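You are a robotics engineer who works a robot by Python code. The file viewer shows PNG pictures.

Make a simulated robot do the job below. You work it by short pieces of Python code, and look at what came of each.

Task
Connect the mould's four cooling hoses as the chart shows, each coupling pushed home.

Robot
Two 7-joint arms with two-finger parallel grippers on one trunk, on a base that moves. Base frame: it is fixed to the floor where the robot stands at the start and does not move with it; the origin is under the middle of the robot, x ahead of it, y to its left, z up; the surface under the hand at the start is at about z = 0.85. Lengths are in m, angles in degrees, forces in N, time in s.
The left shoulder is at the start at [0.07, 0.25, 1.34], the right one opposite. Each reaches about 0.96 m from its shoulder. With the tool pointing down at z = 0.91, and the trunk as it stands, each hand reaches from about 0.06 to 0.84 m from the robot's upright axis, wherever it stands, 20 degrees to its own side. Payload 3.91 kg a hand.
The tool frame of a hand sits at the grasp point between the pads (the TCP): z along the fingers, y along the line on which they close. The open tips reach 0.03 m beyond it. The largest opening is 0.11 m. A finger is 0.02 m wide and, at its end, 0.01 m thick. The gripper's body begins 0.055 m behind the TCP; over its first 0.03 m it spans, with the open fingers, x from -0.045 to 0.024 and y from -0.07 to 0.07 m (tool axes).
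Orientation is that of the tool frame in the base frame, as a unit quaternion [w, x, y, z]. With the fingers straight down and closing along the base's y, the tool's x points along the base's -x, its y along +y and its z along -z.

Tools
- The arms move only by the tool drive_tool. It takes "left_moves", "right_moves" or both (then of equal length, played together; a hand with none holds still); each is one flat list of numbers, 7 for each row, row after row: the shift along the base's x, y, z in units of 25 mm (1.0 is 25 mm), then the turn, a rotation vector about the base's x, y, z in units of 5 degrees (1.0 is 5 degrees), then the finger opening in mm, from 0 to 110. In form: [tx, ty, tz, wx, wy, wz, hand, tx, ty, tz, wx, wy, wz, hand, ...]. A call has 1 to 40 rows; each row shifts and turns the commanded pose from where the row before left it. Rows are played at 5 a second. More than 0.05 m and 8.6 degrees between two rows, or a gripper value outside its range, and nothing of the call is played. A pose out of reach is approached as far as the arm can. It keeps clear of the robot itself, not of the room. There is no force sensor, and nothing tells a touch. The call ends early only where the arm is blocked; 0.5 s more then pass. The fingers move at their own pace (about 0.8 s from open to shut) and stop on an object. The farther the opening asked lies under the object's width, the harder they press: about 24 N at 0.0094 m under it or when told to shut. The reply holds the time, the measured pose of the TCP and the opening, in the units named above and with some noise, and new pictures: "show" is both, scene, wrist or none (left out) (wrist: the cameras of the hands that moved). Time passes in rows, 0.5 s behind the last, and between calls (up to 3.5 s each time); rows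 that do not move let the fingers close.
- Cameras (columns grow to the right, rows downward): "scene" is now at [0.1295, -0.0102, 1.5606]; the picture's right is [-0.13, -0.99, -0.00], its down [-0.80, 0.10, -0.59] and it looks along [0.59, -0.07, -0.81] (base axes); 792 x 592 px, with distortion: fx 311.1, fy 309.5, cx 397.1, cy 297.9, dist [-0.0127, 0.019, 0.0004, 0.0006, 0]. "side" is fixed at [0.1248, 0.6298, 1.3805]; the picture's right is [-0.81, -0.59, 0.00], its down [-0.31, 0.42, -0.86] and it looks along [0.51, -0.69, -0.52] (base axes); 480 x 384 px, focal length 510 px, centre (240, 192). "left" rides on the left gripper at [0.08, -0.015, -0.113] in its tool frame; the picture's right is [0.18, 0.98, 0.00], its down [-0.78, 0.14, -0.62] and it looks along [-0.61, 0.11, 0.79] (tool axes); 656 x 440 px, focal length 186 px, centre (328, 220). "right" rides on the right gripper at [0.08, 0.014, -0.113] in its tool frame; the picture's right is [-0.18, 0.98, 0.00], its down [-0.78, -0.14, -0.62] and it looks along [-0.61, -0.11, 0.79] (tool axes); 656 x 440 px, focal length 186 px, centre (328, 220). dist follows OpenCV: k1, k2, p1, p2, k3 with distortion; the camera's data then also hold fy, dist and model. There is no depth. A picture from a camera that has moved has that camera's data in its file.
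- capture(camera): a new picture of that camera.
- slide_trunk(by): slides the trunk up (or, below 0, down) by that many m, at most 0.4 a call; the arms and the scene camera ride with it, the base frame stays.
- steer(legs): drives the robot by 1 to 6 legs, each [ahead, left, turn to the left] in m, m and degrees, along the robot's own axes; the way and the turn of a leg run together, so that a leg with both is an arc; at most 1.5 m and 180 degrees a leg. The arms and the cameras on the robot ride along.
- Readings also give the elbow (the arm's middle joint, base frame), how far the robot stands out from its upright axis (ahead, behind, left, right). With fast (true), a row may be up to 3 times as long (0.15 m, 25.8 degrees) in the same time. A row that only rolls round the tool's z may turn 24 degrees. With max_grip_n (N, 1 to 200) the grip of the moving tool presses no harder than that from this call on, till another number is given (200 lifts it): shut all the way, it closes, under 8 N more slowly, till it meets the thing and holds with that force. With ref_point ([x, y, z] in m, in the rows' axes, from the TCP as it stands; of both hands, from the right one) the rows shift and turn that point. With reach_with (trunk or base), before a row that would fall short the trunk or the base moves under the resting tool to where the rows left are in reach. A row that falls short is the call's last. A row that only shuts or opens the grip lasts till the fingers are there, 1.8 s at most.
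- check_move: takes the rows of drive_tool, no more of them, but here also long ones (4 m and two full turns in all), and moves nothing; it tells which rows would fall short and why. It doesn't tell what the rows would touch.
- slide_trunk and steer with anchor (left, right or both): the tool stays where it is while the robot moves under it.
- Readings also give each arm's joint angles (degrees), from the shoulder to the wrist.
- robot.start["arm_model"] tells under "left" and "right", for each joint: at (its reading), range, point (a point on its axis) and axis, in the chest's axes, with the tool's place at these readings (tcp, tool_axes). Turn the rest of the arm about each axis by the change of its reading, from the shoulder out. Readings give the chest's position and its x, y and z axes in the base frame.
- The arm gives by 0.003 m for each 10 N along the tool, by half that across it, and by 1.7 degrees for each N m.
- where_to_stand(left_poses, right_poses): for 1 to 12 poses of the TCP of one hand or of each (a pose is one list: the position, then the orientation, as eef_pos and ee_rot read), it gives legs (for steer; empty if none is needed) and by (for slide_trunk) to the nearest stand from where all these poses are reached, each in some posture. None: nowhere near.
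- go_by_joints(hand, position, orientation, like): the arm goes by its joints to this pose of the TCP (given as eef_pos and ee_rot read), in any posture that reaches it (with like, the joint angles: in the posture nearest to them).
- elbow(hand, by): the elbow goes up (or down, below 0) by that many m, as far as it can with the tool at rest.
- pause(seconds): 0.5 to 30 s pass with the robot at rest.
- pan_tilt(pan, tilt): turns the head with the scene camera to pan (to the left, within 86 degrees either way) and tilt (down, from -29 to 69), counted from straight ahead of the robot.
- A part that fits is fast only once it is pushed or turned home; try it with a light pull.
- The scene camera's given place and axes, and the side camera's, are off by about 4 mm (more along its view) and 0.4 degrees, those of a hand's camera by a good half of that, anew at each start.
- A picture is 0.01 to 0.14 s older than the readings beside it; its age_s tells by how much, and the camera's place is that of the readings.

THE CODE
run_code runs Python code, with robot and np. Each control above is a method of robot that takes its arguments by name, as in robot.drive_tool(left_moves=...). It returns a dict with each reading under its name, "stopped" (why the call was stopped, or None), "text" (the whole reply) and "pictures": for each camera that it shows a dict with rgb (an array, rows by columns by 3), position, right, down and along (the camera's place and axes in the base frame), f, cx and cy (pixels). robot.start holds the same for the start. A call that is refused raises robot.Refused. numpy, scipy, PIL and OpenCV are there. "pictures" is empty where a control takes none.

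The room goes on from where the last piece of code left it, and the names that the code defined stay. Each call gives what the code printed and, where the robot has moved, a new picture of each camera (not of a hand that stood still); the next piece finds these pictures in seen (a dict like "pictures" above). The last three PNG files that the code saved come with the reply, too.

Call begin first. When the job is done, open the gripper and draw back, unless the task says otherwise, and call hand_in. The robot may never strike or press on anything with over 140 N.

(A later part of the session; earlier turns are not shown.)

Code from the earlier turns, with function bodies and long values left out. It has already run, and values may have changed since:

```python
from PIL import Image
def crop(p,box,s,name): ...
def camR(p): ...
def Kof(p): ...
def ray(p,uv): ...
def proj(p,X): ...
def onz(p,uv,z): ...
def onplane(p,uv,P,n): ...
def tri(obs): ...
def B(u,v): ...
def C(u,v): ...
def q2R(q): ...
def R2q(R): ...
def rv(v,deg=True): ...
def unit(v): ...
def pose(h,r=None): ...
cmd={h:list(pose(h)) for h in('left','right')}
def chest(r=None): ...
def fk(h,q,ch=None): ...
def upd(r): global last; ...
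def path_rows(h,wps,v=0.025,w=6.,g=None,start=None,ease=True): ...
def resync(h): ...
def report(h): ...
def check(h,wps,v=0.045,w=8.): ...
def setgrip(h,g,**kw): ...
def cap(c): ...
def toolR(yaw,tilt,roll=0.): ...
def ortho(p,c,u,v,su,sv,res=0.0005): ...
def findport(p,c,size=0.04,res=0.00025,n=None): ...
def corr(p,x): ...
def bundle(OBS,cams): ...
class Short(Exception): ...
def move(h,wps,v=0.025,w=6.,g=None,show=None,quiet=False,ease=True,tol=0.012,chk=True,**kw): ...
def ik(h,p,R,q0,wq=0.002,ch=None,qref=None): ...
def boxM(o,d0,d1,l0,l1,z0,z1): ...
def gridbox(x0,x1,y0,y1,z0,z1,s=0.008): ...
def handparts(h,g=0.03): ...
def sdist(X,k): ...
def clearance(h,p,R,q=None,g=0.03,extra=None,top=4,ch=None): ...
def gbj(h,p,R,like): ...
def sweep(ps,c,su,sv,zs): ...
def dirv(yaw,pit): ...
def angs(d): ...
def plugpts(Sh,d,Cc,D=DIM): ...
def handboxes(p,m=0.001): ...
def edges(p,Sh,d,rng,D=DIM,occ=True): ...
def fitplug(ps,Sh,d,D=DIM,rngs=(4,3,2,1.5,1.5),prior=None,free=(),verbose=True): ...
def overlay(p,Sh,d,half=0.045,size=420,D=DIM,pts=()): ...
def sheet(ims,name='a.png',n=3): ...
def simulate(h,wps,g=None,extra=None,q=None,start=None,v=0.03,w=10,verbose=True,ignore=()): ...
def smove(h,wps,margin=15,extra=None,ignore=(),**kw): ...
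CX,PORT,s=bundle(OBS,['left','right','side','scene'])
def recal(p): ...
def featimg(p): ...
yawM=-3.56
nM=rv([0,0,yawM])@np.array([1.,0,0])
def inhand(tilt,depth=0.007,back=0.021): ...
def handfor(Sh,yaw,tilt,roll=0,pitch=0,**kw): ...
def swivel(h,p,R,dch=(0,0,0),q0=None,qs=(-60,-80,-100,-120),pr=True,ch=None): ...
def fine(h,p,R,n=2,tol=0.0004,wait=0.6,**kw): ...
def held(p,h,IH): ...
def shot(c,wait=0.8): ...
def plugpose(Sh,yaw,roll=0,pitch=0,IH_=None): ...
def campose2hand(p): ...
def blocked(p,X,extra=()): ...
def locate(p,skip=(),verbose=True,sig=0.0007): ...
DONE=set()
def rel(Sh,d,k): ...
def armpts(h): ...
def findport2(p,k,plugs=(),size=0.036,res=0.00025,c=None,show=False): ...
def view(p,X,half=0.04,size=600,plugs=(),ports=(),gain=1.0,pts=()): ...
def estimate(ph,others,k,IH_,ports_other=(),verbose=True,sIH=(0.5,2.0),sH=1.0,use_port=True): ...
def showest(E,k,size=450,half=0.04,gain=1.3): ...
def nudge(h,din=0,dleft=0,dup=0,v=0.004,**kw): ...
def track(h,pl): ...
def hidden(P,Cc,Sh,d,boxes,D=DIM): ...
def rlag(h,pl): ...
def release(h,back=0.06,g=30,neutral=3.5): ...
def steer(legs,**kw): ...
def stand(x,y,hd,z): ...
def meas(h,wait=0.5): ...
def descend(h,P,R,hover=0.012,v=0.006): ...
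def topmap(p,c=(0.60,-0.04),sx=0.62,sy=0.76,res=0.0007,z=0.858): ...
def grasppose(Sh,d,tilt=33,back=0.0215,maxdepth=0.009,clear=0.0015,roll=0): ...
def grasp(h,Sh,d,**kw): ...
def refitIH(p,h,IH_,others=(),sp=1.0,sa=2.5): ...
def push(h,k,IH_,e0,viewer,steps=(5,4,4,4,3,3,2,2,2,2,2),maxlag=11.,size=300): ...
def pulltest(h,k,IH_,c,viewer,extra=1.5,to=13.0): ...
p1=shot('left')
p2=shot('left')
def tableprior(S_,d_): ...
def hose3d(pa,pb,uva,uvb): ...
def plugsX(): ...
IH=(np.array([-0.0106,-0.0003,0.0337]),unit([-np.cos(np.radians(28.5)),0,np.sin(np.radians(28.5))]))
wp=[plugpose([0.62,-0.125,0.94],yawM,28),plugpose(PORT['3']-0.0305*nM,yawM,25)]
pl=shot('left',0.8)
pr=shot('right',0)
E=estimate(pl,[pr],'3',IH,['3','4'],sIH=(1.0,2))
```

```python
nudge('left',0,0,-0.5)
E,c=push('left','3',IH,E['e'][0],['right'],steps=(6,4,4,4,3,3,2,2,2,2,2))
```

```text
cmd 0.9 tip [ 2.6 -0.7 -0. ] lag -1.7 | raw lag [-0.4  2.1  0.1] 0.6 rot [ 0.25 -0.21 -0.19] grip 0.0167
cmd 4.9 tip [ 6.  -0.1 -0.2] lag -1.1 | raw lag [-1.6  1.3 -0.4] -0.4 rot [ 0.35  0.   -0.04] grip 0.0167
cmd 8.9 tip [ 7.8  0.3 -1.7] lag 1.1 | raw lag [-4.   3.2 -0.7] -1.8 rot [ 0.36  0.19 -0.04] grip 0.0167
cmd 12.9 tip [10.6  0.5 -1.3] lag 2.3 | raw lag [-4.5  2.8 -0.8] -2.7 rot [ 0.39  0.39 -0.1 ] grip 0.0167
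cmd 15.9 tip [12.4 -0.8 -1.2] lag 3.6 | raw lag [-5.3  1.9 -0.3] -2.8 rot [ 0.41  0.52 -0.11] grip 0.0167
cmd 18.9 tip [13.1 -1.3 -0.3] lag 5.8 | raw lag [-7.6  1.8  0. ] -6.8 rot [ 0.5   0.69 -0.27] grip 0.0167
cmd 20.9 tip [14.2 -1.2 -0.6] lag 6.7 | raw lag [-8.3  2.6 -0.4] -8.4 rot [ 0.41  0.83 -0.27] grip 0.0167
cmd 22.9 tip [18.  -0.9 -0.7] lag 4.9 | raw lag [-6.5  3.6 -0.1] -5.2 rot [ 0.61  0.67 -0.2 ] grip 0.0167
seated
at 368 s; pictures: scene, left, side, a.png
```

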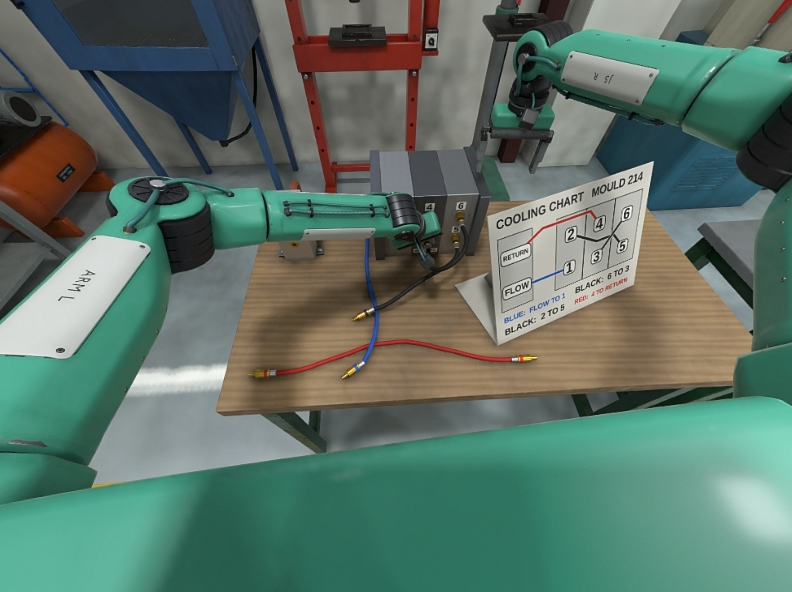

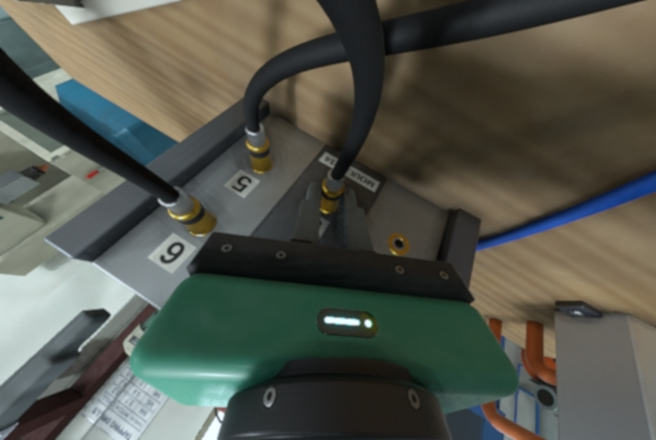

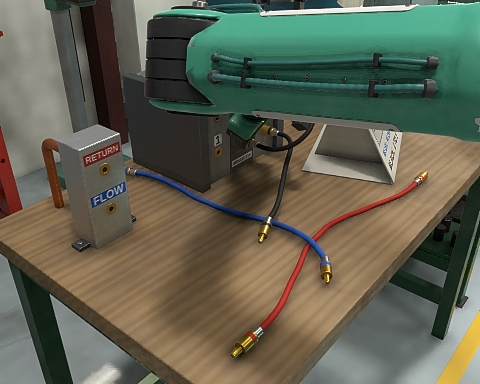

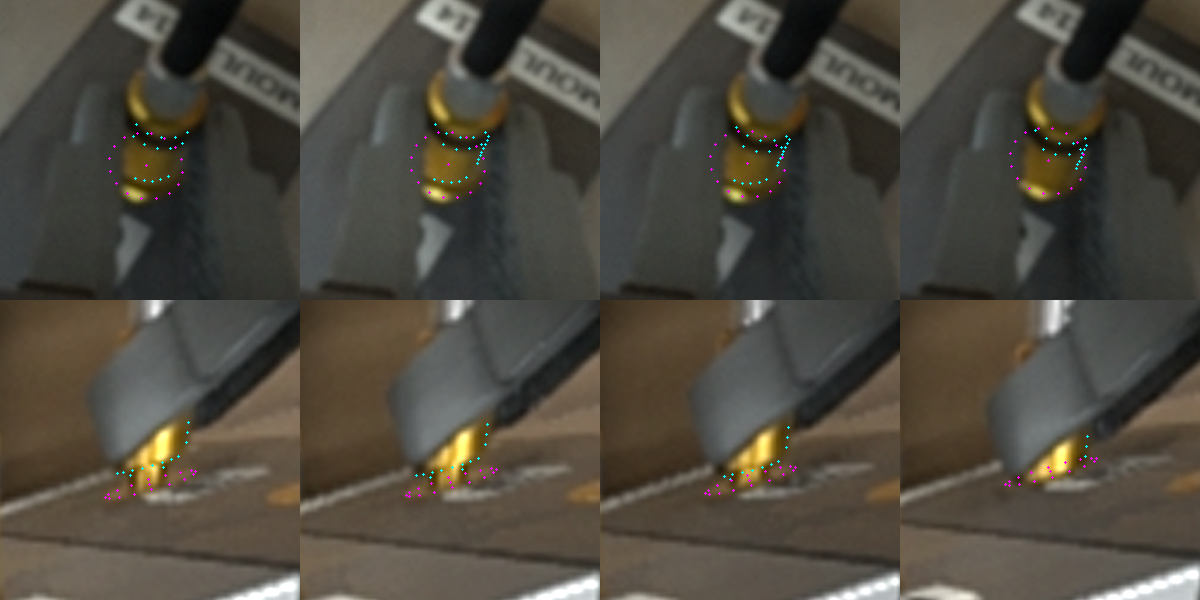

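```python
E,c=pulltest('left','3',IH,c,['right'],extra=1.0,to=12.5)
```

```text
cmd 23.9 tip [18.  -0.8 -0.7] | raw lag [-7.4  3.7 -0. ] rot [ 0.62  0.7  -0.24] grip 0.0167
cmd 12.5 tip [17.2 -0.8  0.3] | raw lag [ 2.5  2.4 -1.1] rot [ 0.25 -0.11  0.12] grip 0.0167
at 370 s; pictures: scene, side, a.png
```

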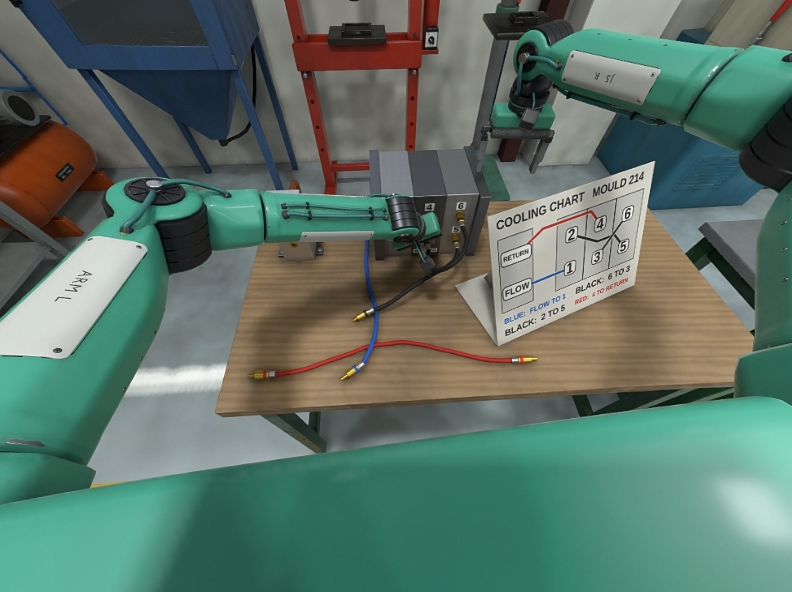

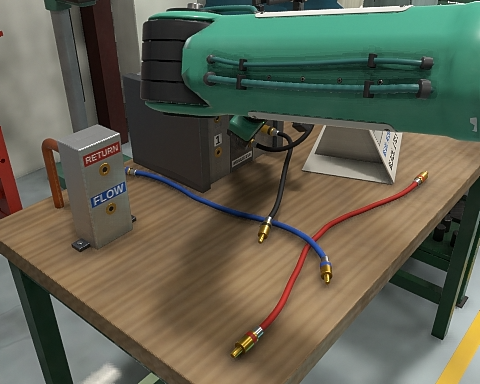

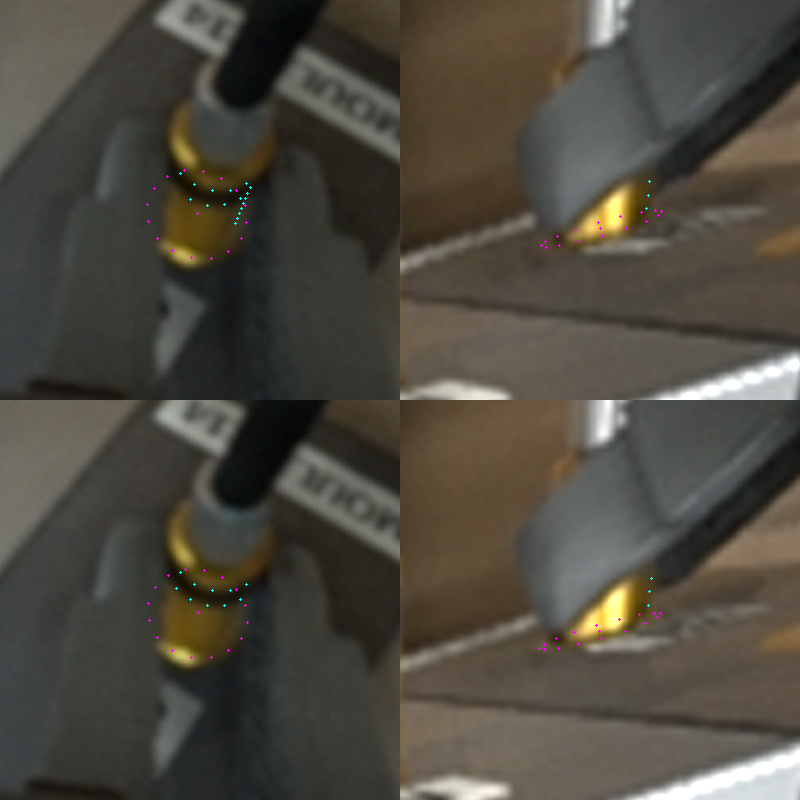

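```python
P,R=release('left',neutral=4.5); DONE.add('3')
smove('left',[(P-0.04*R[:,2]+[0,0.01,0.005],None),(P+[-0.05,0.11,0.12],toolR(-10,25,20))],v=0.015,margin=10,extra=plugsX())
pr=shot('right'); pl=shot('left',0)
sheet([view(pr,PORT['3']-0.02*nM,0.07,500,[(PORT['3'],nM)],[],1.2),view(pl,PORT['3']-0.02*nM,0.07,500,[(PORT['3'],nM)],[],1.2)],'c.png')
ex2={**plugsX(),'plug2':(np.array([PORT['2']-s*nM for s in np.arange(0,0.09,0.005)]),0.009)}
for roll in (50,60,70):
    ins=handfor(PORT['1'],yawM,33,roll); print(roll,[c for c in clearance('left',*ins,extra=ex2,top=6)][1:5])
    for dz in(0,-0.1):
        for q,m,e in swivel('left',*ins,dch=(0,0,dz),q0=[60,15,-80,90,40,-50,80],pr=False,qs=(-60,-80,-100)):
            ch=chest(); ch=(ch[0]+[0,0,dz],ch[1]); print('   ',dz,q.round(0),round(m),round(e,2),[c for c in clearance('left',*ins,q,ch=ch,top=30) if c[1] in('fore','upper')][:1])
```

```text
left grip 0.0309
left pos [ 0.6337 -0.0443  1.0584] err mm [-0.   0.2  0.2] deg [ 0.27 -0.3   0.04] grip 0.0309 q [96.9, 20.6, -108.0, 97.5, 73.8, -47.4, 80.0]
   planned clearance 13.9 now [(48.7, 'fing', 'plateL'), (57.7, 'fing', 'mould')]
50 [(4.3, 'fing', 'mould'), (6.4, 'fing', 'plateL'), (13.3, 'bump', 'plateL'), (19.6, 'fing', 'plug2')]
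    0 [ 45.  16. -60.  82.  47. -37.  63.] 39 0.0 [(75.4, 'fore', 'plateL')]
    0 [ 57.  21. -80.  82.  47. -27.  81.] 44 0.0 [(75.4, 'fore', 'plateL')]
    0 [  71.   21. -100.   82.   38.  -18.  107.] 44 0.0 [(75.5, 'fore', 'plateL')]
    -0.1 [ 53.  19. -60.  90.  49. -46.  71.] 42 0.0 [(44.1, 'upper', 'table')]
    -0.1 [ 66.  23. -80.  90.  51. -35.  86.] 46 0.0 [(75.4, 'fore', 'plateL')]
    -0.1 [  81.   23. -100.   90.   48.  -24.  105.] 46 0.0 [(75.5, 'fore', 'plateL')]
60 [(7.6, 'fing', 'plateL'), (10.2, 'body', 'plug2'), (13.3, 'bump', 'plateL'), (22.3, 'bump', 'mould')]
    0 [ 43.  18. -60.  81.  59. -27.  57.] 41 0.0 [(75.4, 'fore', 'plateL')]
    0 [ 55.  22. -80.  81.  55. -16.  77.] 45 0.0 [(75.4, 'fore', 'plateL')]
    0 [  68.   22. -100.   81.   18.   -7.  129.] 43 0.0 [(75.5, 'fore', 'plateL')]
    -0.1 [ 50.  20. -60.  90.  55. -36.  70.] 43 0.0 [(34.8, 'upper', 'table')]
    -0.1 [ 64.  25. -80.  90.  53. -24.  87.] 48 0.0 [(75.4, 'fore', 'plateL')]
    -0.1 [  78.   25. -100.   90.   37.  -14.  118.] 47 0.0 [(75.5, 'fore', 'plateL')]
70 [(8.9, 'fing', 'plateL'), (16.8, 'bump', 'plateL'), (22.3, 'bump', 'mould'), (22.4, 'body', 'plug2')]
    0 [ 41.  18. -60.  78.  80. -19.  40.] 41 0.0 [(75.4, 'fore', 'plateL')]
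    0 [ 53.  22. -80.  78.  90.  -6.  46.] 45 0.0 [(75.4, 'fore', 'plateL')]
    0 [  66.   22. -100.   78.   90.    6.   60.] 45 0.0 [(75.4, 'fore', 'plateL')]
    -0.1 [ 48.  21. -60.  88.  64. -25.  65.] 44 0.0 [(24.4, 'upper', 'table')]
    -0.1 [ 61.  26. -80.  88.  58. -13.  86.] 49 0.0 [(75.4, 'fore', 'plateL')]
    -0.1 [  75.   26. -100.   88.  -12.   -6.  169.] 3 0.0 [(75.5, 'fore', 'plateL')]
at 377 s; pictures: scene, left, side, c.png
```

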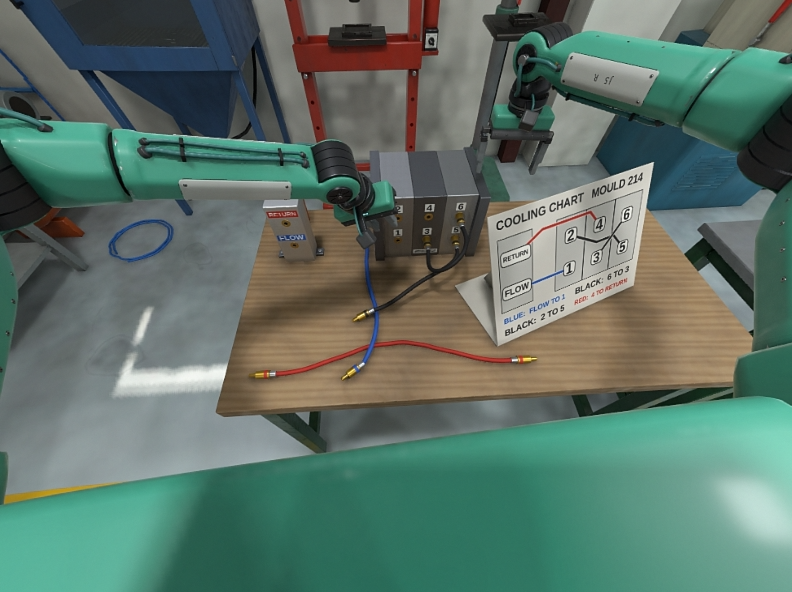

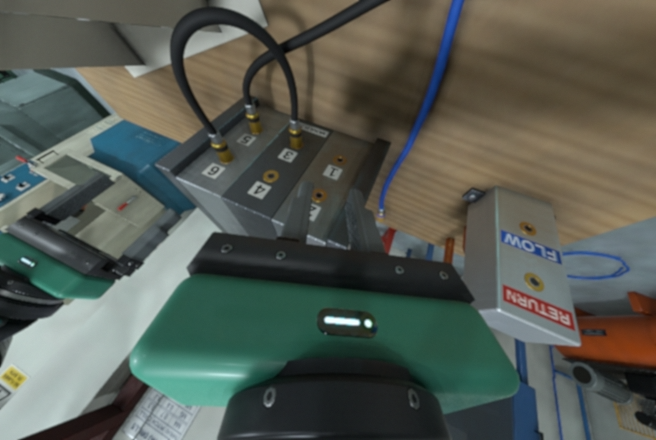

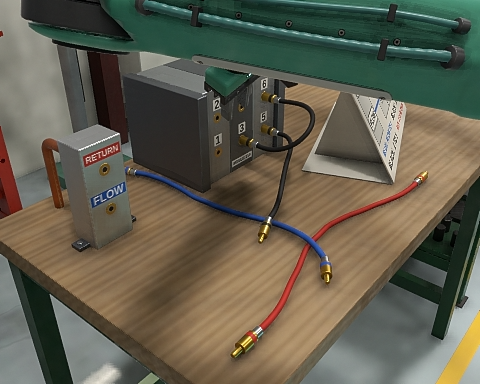

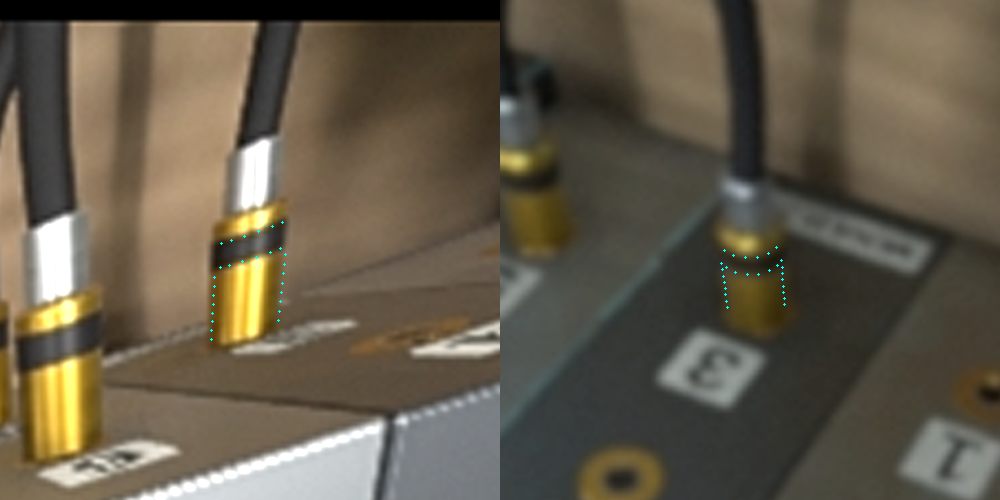

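```python
smove('left',[(np.array([0.56,0.03,1.0]),toolR(-30,5,0))],v=0.02,extra=plugsX()); q1=shot('left')
smove('left',[(np.array([0.525,0.02,0.94]),toolR(-68,0,0))],v=0.015,g=34); q2=shot('left')
Sh,d=fitplug([q1,q2,p1,p2],[0.523,0.029,0.860],dirv(112,-10),rngs=(5,4,3,2,1.5))
sheet([view(q,Sh,0.05,400,[(Sh,d)]) for q in(q1,q2,p1,p2)],n=4)
```

```text
left pos [0.5594 0.032  1.0016] err mm [-0.6  2.   1.6] deg [ 0.25 -0.05  0.07] grip 0.0309 q [98.2, 20.9, -114.5, 100.9, 89.4, -64.3, 49.2]
   planned clearance 61.1 now [(102.0, 'bump', 'plateL'), (104.6, 'body', 'plateL')]
left pos [0.5259 0.0207 0.94  ] err mm [0.9 0.7 0. ] deg [-0.06 -0.1  -0.4 ] grip 0.0337 q [92.2, 17.8, -116.3, 100.0, 87.1, -64.2, 13.9]
   planned clearance 59.3 now [(59.3, 'fing', 'table'), (113.9, 'body', 'plateL')]
Sh [0.5218 0.0306 0.8583] yaw,pitch [110.  -15.2] n [51, 48, 46, 42] rms 0.58 sd [0.12 0.13 0.36 0.47 0.88] {}
at 383 s; pictures: scene, left, side, a.png
```

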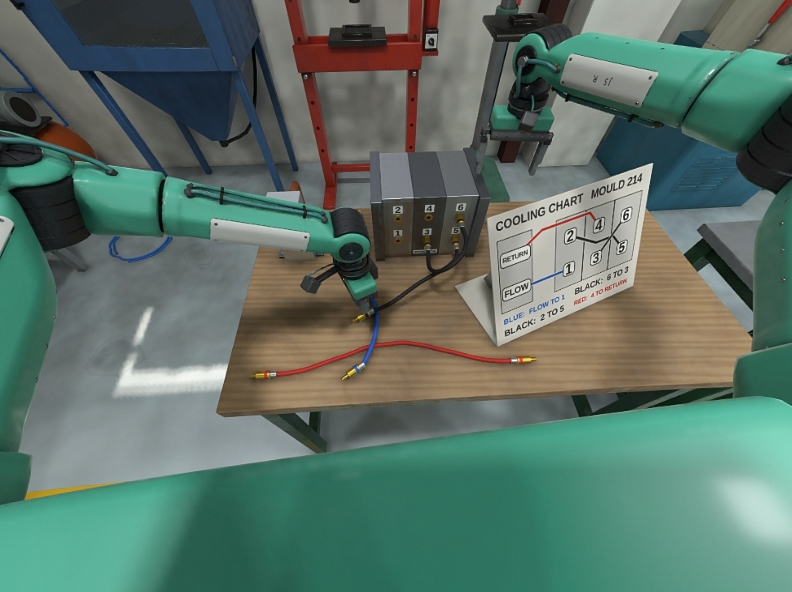

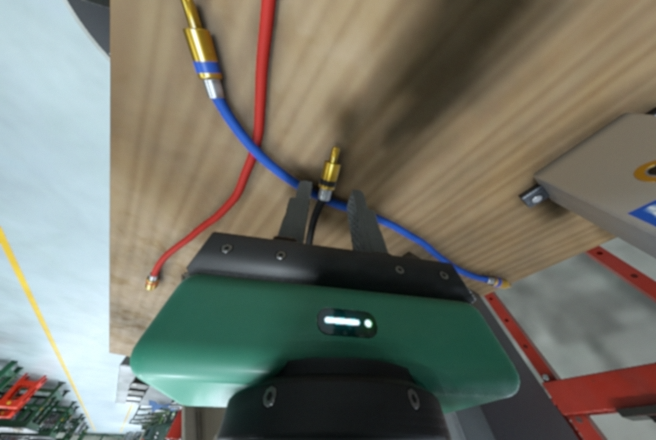

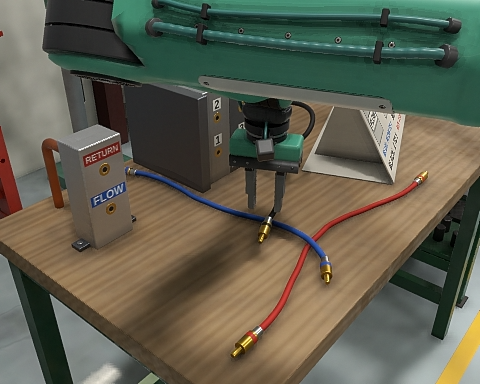

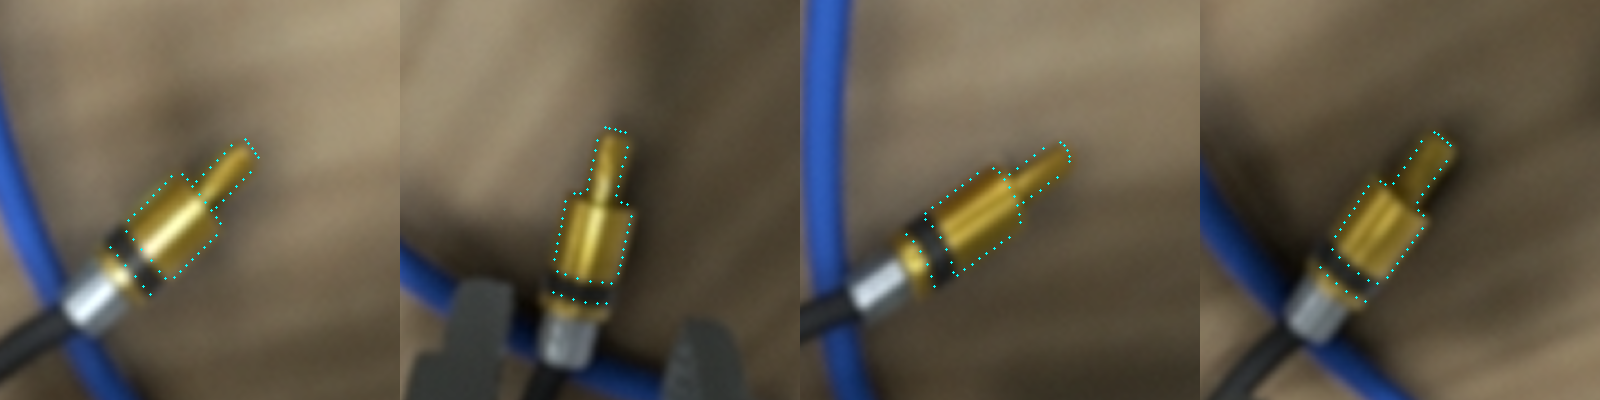

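```python
P=Sh-0.011*d; P[2]=0.8828; R=toolR(-70,0)
pa=descend('left',P,R); setgrip('left',0); pb=shot('left',0.5)
wp=[(P+[0,-0.005,0.035],R),(np.array([0.50,-0.06,0.92]),toolR(-100,-3)),(np.array([0.484,-0.105,0.905]),toolR(-125,-7))]
simulate('left',wp,extra=plugsX(),g=0.02)
smove('left',wp,v=0.008,w=4,margin=1)
```

```text
left at grasp, error mm [ 1.5 -0.4  0.9] bias [-0.  -0.7 -0.8]
left grip 0.0168
  sim [0.525 0.016 0.918] q [  89.   16. -116.   97.   86.  -64.   12.] ikerr 0.0 [(19.3, ('fing', 'table')), (104.3, ('body', 'table')), (106.3, ('bump', 'table'))]
  sim [ 0.5  -0.06  0.92] q [  89.    5. -116.   93.   87.  -67.  -11.] ikerr 0.0 [(37.5, ('fing', 'table')), (113.1, ('body', 'plug3')), (118.8, ('body', 'plateL'))]
  sim [ 0.484 -0.105  0.905] q [  88.   -3. -118.   89.   85.  -68.  -30.] ikerr 0.0 [(23.3, ('fing', 'table')), (72.7, ('body', 'board')), (81.4, ('wrist', 'board'))]
left pos [ 0.485  -0.1024  0.9042] err mm [ 1.   2.6 -0.8] deg [-0.07 -0.14 -0.24] grip 0.0168 q [88.8, -3.0, -118.0, 90.3, 84.1, -68.1, -29.6]
   planned clearance 19.3 now [(22.5, 'fing', 'table'), (75.0, 'body', 'board')]
at 393 s; pictures: scene, left, side
```

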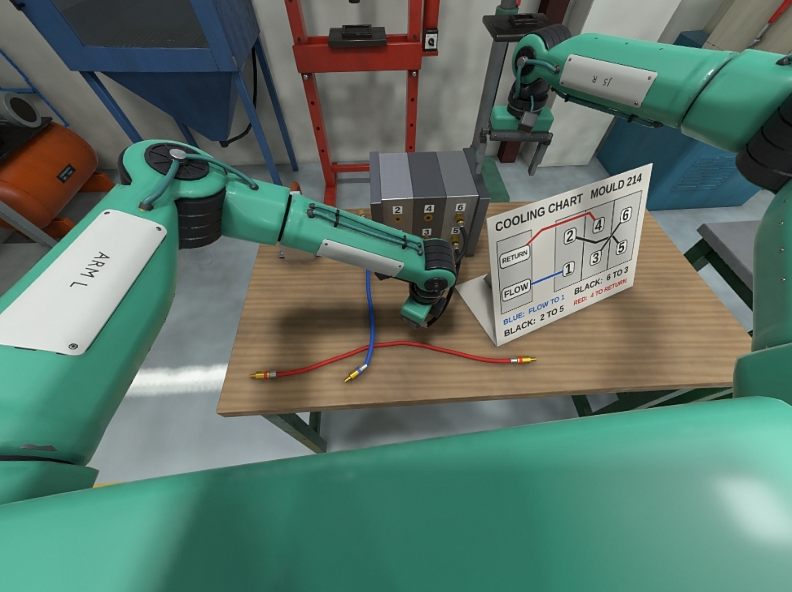

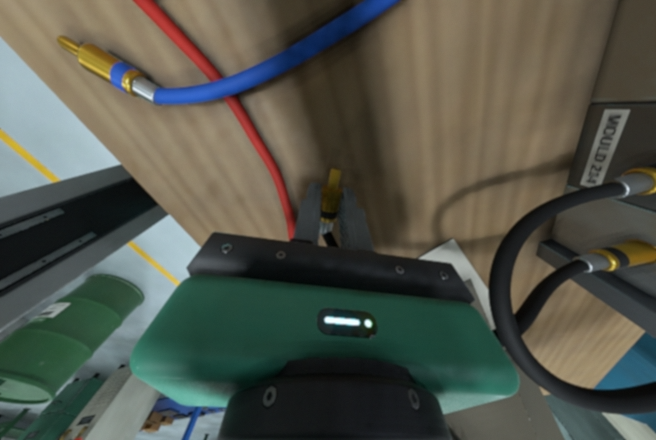

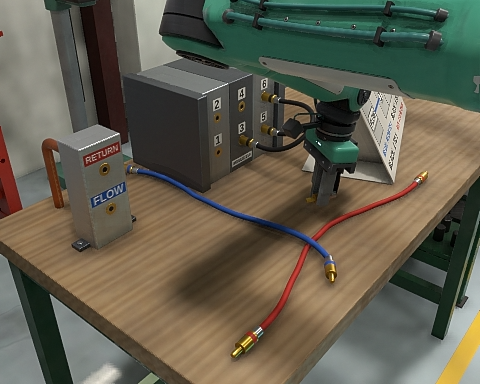

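```python
move('left',(np.array([0.484,-0.107,0.8845]),None),v=0.005); setgrip('left',21); setgrip('left',32)
move('left',(cmd['left'][0]+[0,0,0.06],None),v=0.012); qa=shot('left')
smove('left',[(np.array([0.45,0.0,0.98]),toolR(-70,0))],g=40); q1=shot('left')
smove('left',[(np.array([0.44,0.07,0.95]),toolR(-20,-5))]); q2=shot('left'); psd=shot('side',0); psc=shot('scene',0)
Image.fromarray(topmap(q1,(0.45,0.0),0.24,0.4,0.0005)).save('a.png')
```

```text
left pos [ 0.4852 -0.1057  0.8852] err mm [1.2 1.3 0.7] deg [0.07 0.06 0.04] grip 0.0168 q [86.7, -3.6, -118.8, 88.2, 83.0, -67.3, -30.1]
left grip 0.0218
left grip 0.0317
left pos [ 0.4848 -0.106   0.9448] err mm [0.8 1.  0.3] deg [ 0.13  0.22 -0.11] grip 0.0316 q [91.4, -1.8, -114.3, 92.4, 86.5, -71.7, -30.2]
left pos [0.4514 0.0011 0.9807] err mm [1.4 1.1 0.7] deg [-0.16 -0.03 -0.05] grip 0.0395 q [94.7, 17.8, -111.9, 112.8, 85.7, -69.3, 24.7]
   planned clearance 68.7 now [(100.0, 'fing', 'table'), (184.9, 'body', 'table')]
left pos [0.4422 0.0716 0.9518] err mm [2.2 1.6 1.8] deg [ 0.03 -0.12 -0.06] grip 0.0395 q [92.7, 26.8, -114.7, 116.1, 86.1, -69.7, 68.4]
   planned clearance 68.5 now [(70.3, 'fing', 'table'), (153.8, 'body', 'table')]
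at 405 s; pictures: scene, left, side, a.png
```

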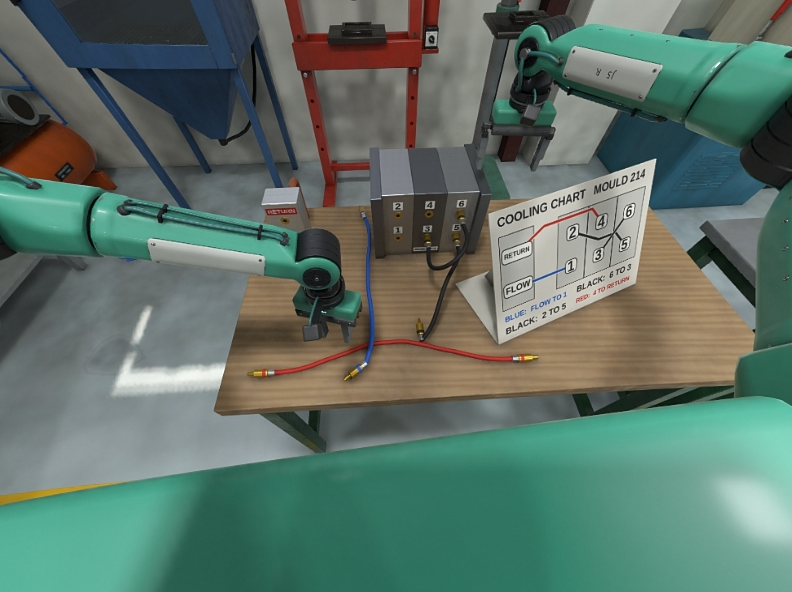

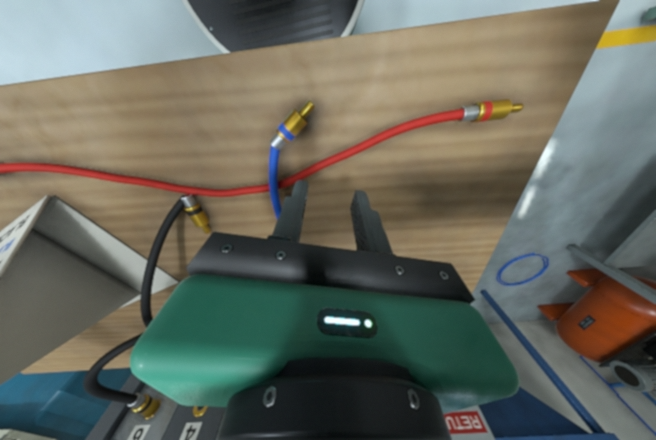

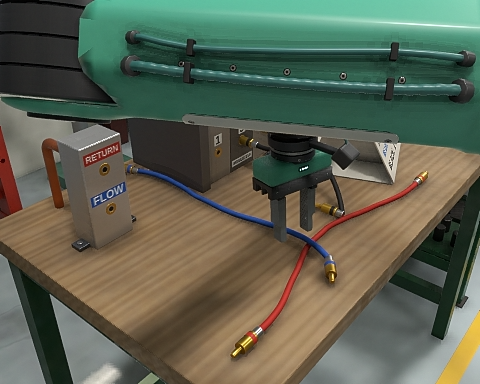

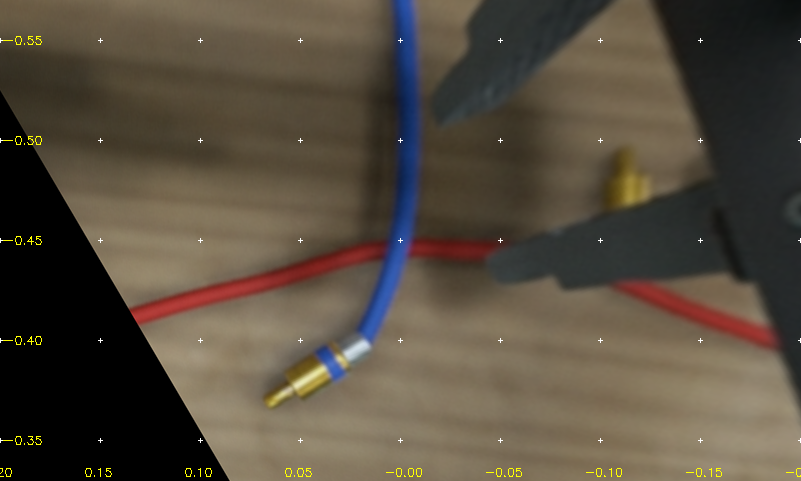

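```python
Sh,d=fitplug([q1,q2,psd],[0.378,0.053,0.859],dirv(122,0),rngs=(5,4,3,2,1.5),prior=tableprior)
sheet([view(q,Sh,0.05,400,[(Sh,d)]) for q in(q1,q2,psd)])
pk,depth=grasppose(Sh,dirv(angs(d)[0],0),tilt=30)
print('pick'); swivel('left',*pk,q0=[75,15,-95,110,-90,100,10])
for roll in(0,20):
    print('FLOW',roll); swivel('left',*handfor(PORT['FLOW'],yawM,30,roll),q0=[75,35,-95,90,-120,60,-100])
```

```text
Sh [0.3776 0.0532 0.8597] yaw,pitch [122.7   2.3] n [43, 41, 42] rms 0.64 sd [0.1  0.12 0.31 0.53 0.96] {}
pick
    [  32.    6.  -60.   99. -141.  138.   13.] margin -23 err 0.0 elbow [0.29 0.27 0.95]
    [  50.   13.  -80.   99. -115.  123.   28.] margin -8 err 0.0 elbow [0.37 0.31 1.02]
    [  67.   13. -100.   99.  -98.  105.   34.] margin 10 err 0.0 elbow [0.43 0.31 1.12]
    [  85.    6. -120.   99.  -83.   85.   34.] margin 27 err 0.0 elbow [0.46 0.27 1.23]
FLOW 0
    [  52.   33.  -60.   91. -142.   75. -134.] margin 22 err 0.0 elbow [0.34 0.45 1.07]
    [  65.   37.  -80.   91. -134.   66. -125.] margin 30 err 0.0 elbow [0.37 0.47 1.14]
    [  79.   37. -100.   91. -127.   58. -116.] margin 37 err 0.0 elbow [0.39 0.47 1.21]
    [  92.   33. -120.   91. -121.   47. -107.] margin 27 err 0.0 elbow [0.41 0.45 1.28]
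FLOW 20
    [  51.   40.  -60.   90. -124.   57. -135.] margin 37 err 0.0 elbow [0.32 0.48 1.09]
    [  64.   43.  -80.   90. -118.   48. -128.] margin 44 err 0.0 elbow [0.34 0.5  1.15]
    [  78.   43. -100.   90. -113.   38. -121.] margin 47 err 0.0 elbow [0.37 0.5  1.21]
    [  91.   40. -120.   90. -109.   28. -113.] margin 27 err 0.0 elbow [0.39 0.48 1.27]
at 405 s; pictures: a.png
```

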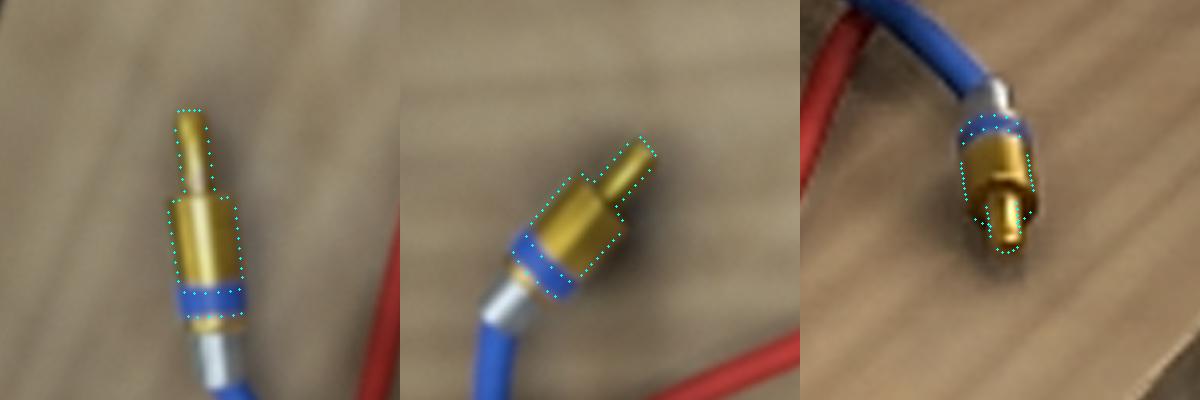

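```python
smove('left',[(np.array([0.43,0.15,1.12]),toolR(0,5))])
P,R=np.array([0.42,0.14,1.10]),toolR(50,15)
q,e=ik('left',P,R,[95,20,-112,115,-90,85,-30]); print(q,e)
gbj('left',P,R,q)
wp=[(np.array([0.40,0.07,1.0]),toolR(100,25)),(pk[0]+[0,0,0.09],pk[1])]
smove('left',wp,extra=armpts('right')); q3=shot('left')
smove('left',[(pk[0]+[0,0,0.035],pk[1])],v=0.015); q4=shot('left')
Sh,d=fitplug([q1,q2,q3,q4,psd],Sh,d,rngs=(3,2,1.5,1.5),prior=tableprior)
sheet([view(q,Sh,0.05,400,[(Sh,d)]) for q in(q2,q3,q4)])
```

```text
left pos [0.4314 0.1502 1.1224] err mm [1.4 0.2 2.4] deg [ 0.02 -0.04 -0.46] grip 0.0395 q [111.0, 44.4, -107.4, 131.4, 94.5, -78.0, 84.1]
   planned clearance 92.9 now [(240.9, 'fing', 'table'), (244.7, 'bump', 'plateL')]
[ 107.2378   35.5334 -107.5398  132.1648  -93.2108   87.5147  -35.1545] 0.0002917445093102595
left pos [0.4215 0.1399 1.1004] err mm [ 1.5 -0.1  0.4] deg [-0.03  0.02  0.03] grip 0.0395 q [106.1, 36.0, -105.9, 133.0, -93.6, 88.9, -34.5]
left pos [0.3939 0.0291 0.9749] err mm [ 1.3 -0.7  1.7] deg [ 0.24 -0.   -0.11] grip 0.0395 q [88.4, 10.5, -110.1, 106.6, -79.1, 94.8, 37.6]
   planned clearance 91.5 now [(93.2, 'fing', 'table'), (148.3, 'cam', 'board')]
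left pos [0.3927 0.029  0.917 ] err mm [ 0.1 -0.8 -1.2] deg [ 0.23  0.04 -0.26] grip 0.0395 q [83.5, 9.0, -114.2, 102.5, -84.2, 91.2, 36.2]
   planned clearance 36.5 now [(35.3, 'fing', 'table'), (101.6, 'body', 'table')]
Sh [0.3773 0.0532 0.8602] yaw,pitch [122.7   0.8] n [43, 37, 23, 22, 43] rms 0.63 sd [0.1  0.11 0.25 0.44 0.73] {}
at 420 s; pictures: scene, left, side, a.png
```

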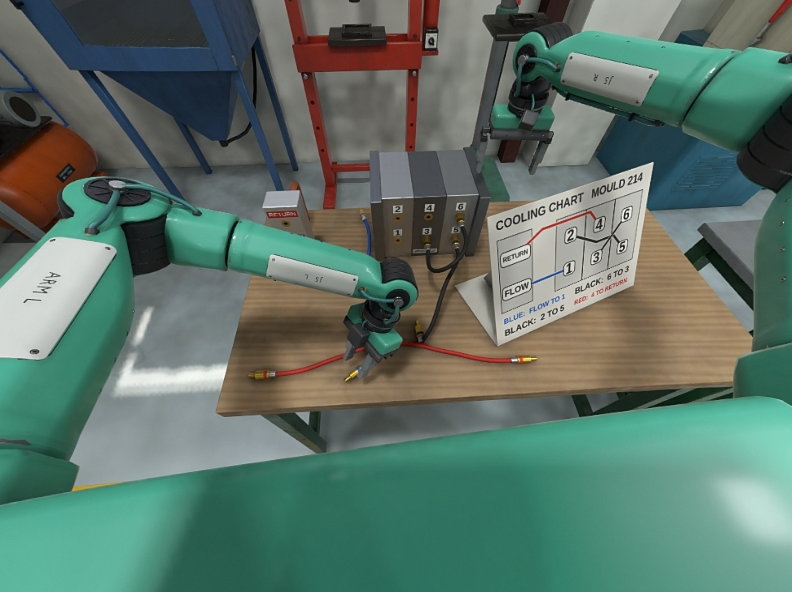

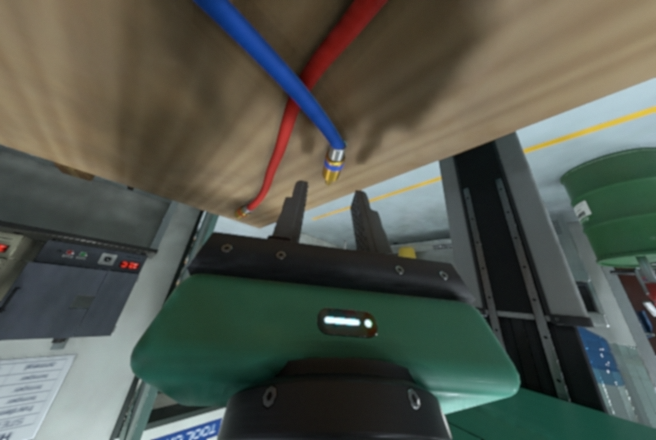

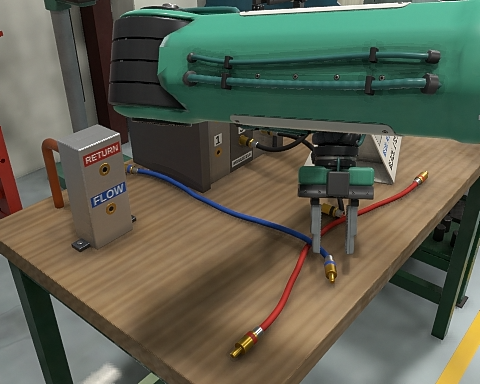

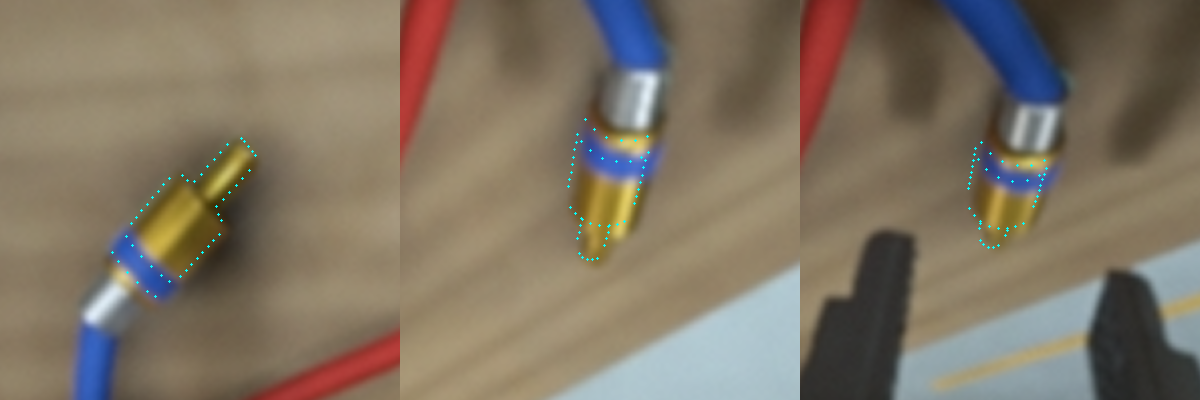

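```python
Sh=np.array([0.3762,0.0525,0.8597]); d=dirv(122.7,0)
IH,pa,pb=grasp('left',Sh,d,tilt=32)
move('left',(cmd['left'][0]+[0,0,0.05],None),v=0.012); pc=shot('left'); psd=shot('side',0)
(P,R),_=grasppose(Sh,d,tilt=32); IH=(R.T@(Sh-P),R.T@d); print(IH); IH2=refitIH(pc,'left',IH)
sheet([view(q,held(pc,'left',IH)[0]-0.012*held(pc,'left',IH)[1],0.035,400,[held(pc,'left',IH)]) for q in(pc,psd)])
wp=[plugpose([0.40,0.10,1.02],110),plugpose([0.42,0.14,1.18],95)]
smove('left',wp,v=0.012,w=4,extra=armpts('right'))
```

```text
depth 7.5 [(1.5, 'fing', 'table'), (66.2, 'body', 'table'), (70.5, 'cam', 'table')]
left at grasp, error mm [-1.1  0.1 -1.1] bias [ 0.4  0.4 -1.1]
left grip 0.0166
in hand [-0.0115 -0.002   0.034 ] [-0.8491  0.0027  0.5282]
left pos [0.3936 0.0292 0.9326] err mm [1.5 0.7 0.5] deg [-0.08 -0.05 -0.15] grip 0.0166 q [84.4, 8.8, -113.1, 102.5, -81.9, 93.4, 36.1]
(array([-0.0122, -0.    ,  0.035 ]), array([-0.848 , -0.    ,  0.5299]))
IH [-0.0127 -0.0001  0.0347] [-0.8369  0.0008  0.5474] tilt 33.2
left pos [0.4229 0.1097 1.204 ] err mm [ 0.4 -1.5  0.8] deg [ 0.05 -0.14  0.19] grip 0.0166 q [124.5, 19.0, -112.0, 117.6, -63.1, 100.1, 2.0]
   planned clearance 72.9 now [(210.5, 'cam', 'board'), (216.9, 'body', 'plateL')]
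at 433 s; pictures: scene, left, side, a.png
```

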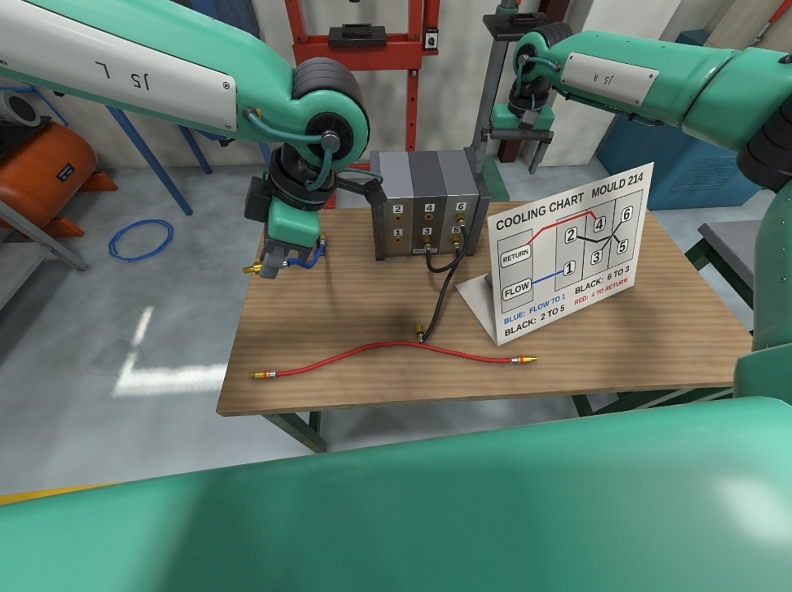

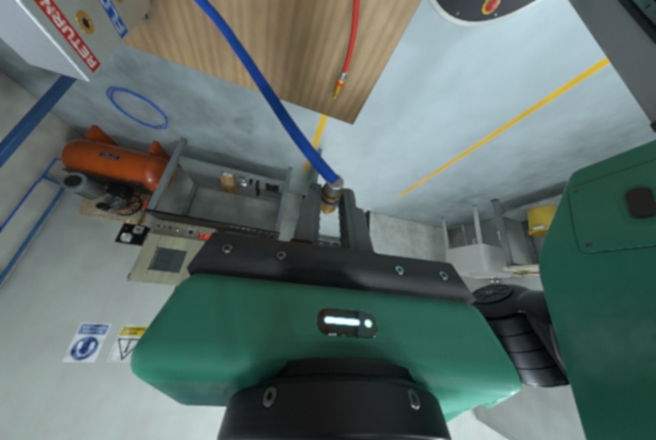

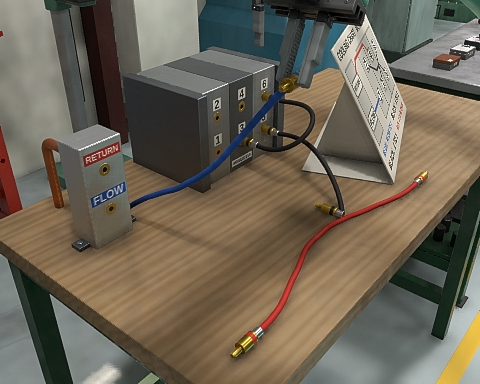

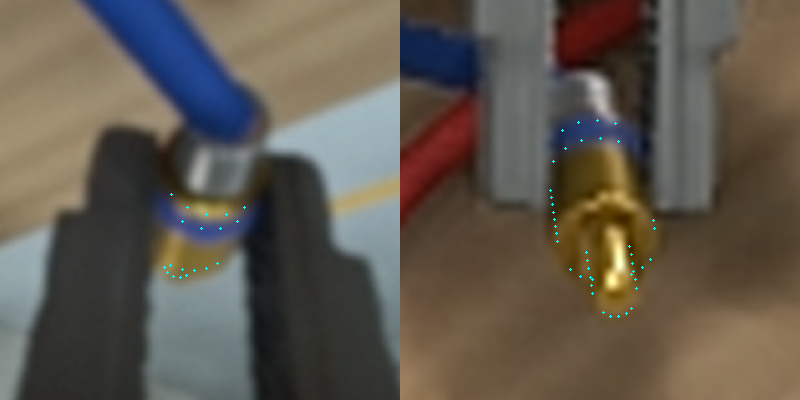

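```python
wp=[plugpose([0.42,0.04,1.19],90),plugpose([0.39,0.02,1.24],85)]
simulate('left',wp,extra=armpts('right'))
smove('left',wp,v=0.01,w=4,extra=armpts('right'))
psc=shot('scene'); psd=shot('side',0); Image.fromarray(topmap(psc)).save('a.png')
```

```text
sim [0.42  0.011 1.213] q [ 123.    5. -107.  107.  -60.  101.    1.] ikerr 0.0 [(132.5, ('cam', 'board')), (148.4, ('cam', 'support')), (162.3, ('wrist', 'support'))]
  sim [ 0.387 -0.009  1.263] q [ 127.    3. -102.  107.  -56.  105.   -1.] ikerr 0.0 [(147.1, ('cam', 'board')), (160.6, ('cam', 'support')), (176.3, ('wrist', 'support'))]
left pos [ 0.3887 -0.0101  1.2629] err mm [ 1.2 -1.3 -0.3] deg [0.31 0.05 0.38] grip 0.0166 q [130.3, 2.6, -104.0, 107.5, -53.8, 102.1, -1.7]
   planned clearance 132.5 now [(183.1, 'body', 'board'), (189.7, 'cam', 'board')]
at 439 s; pictures: scene, left, side, a.png
```

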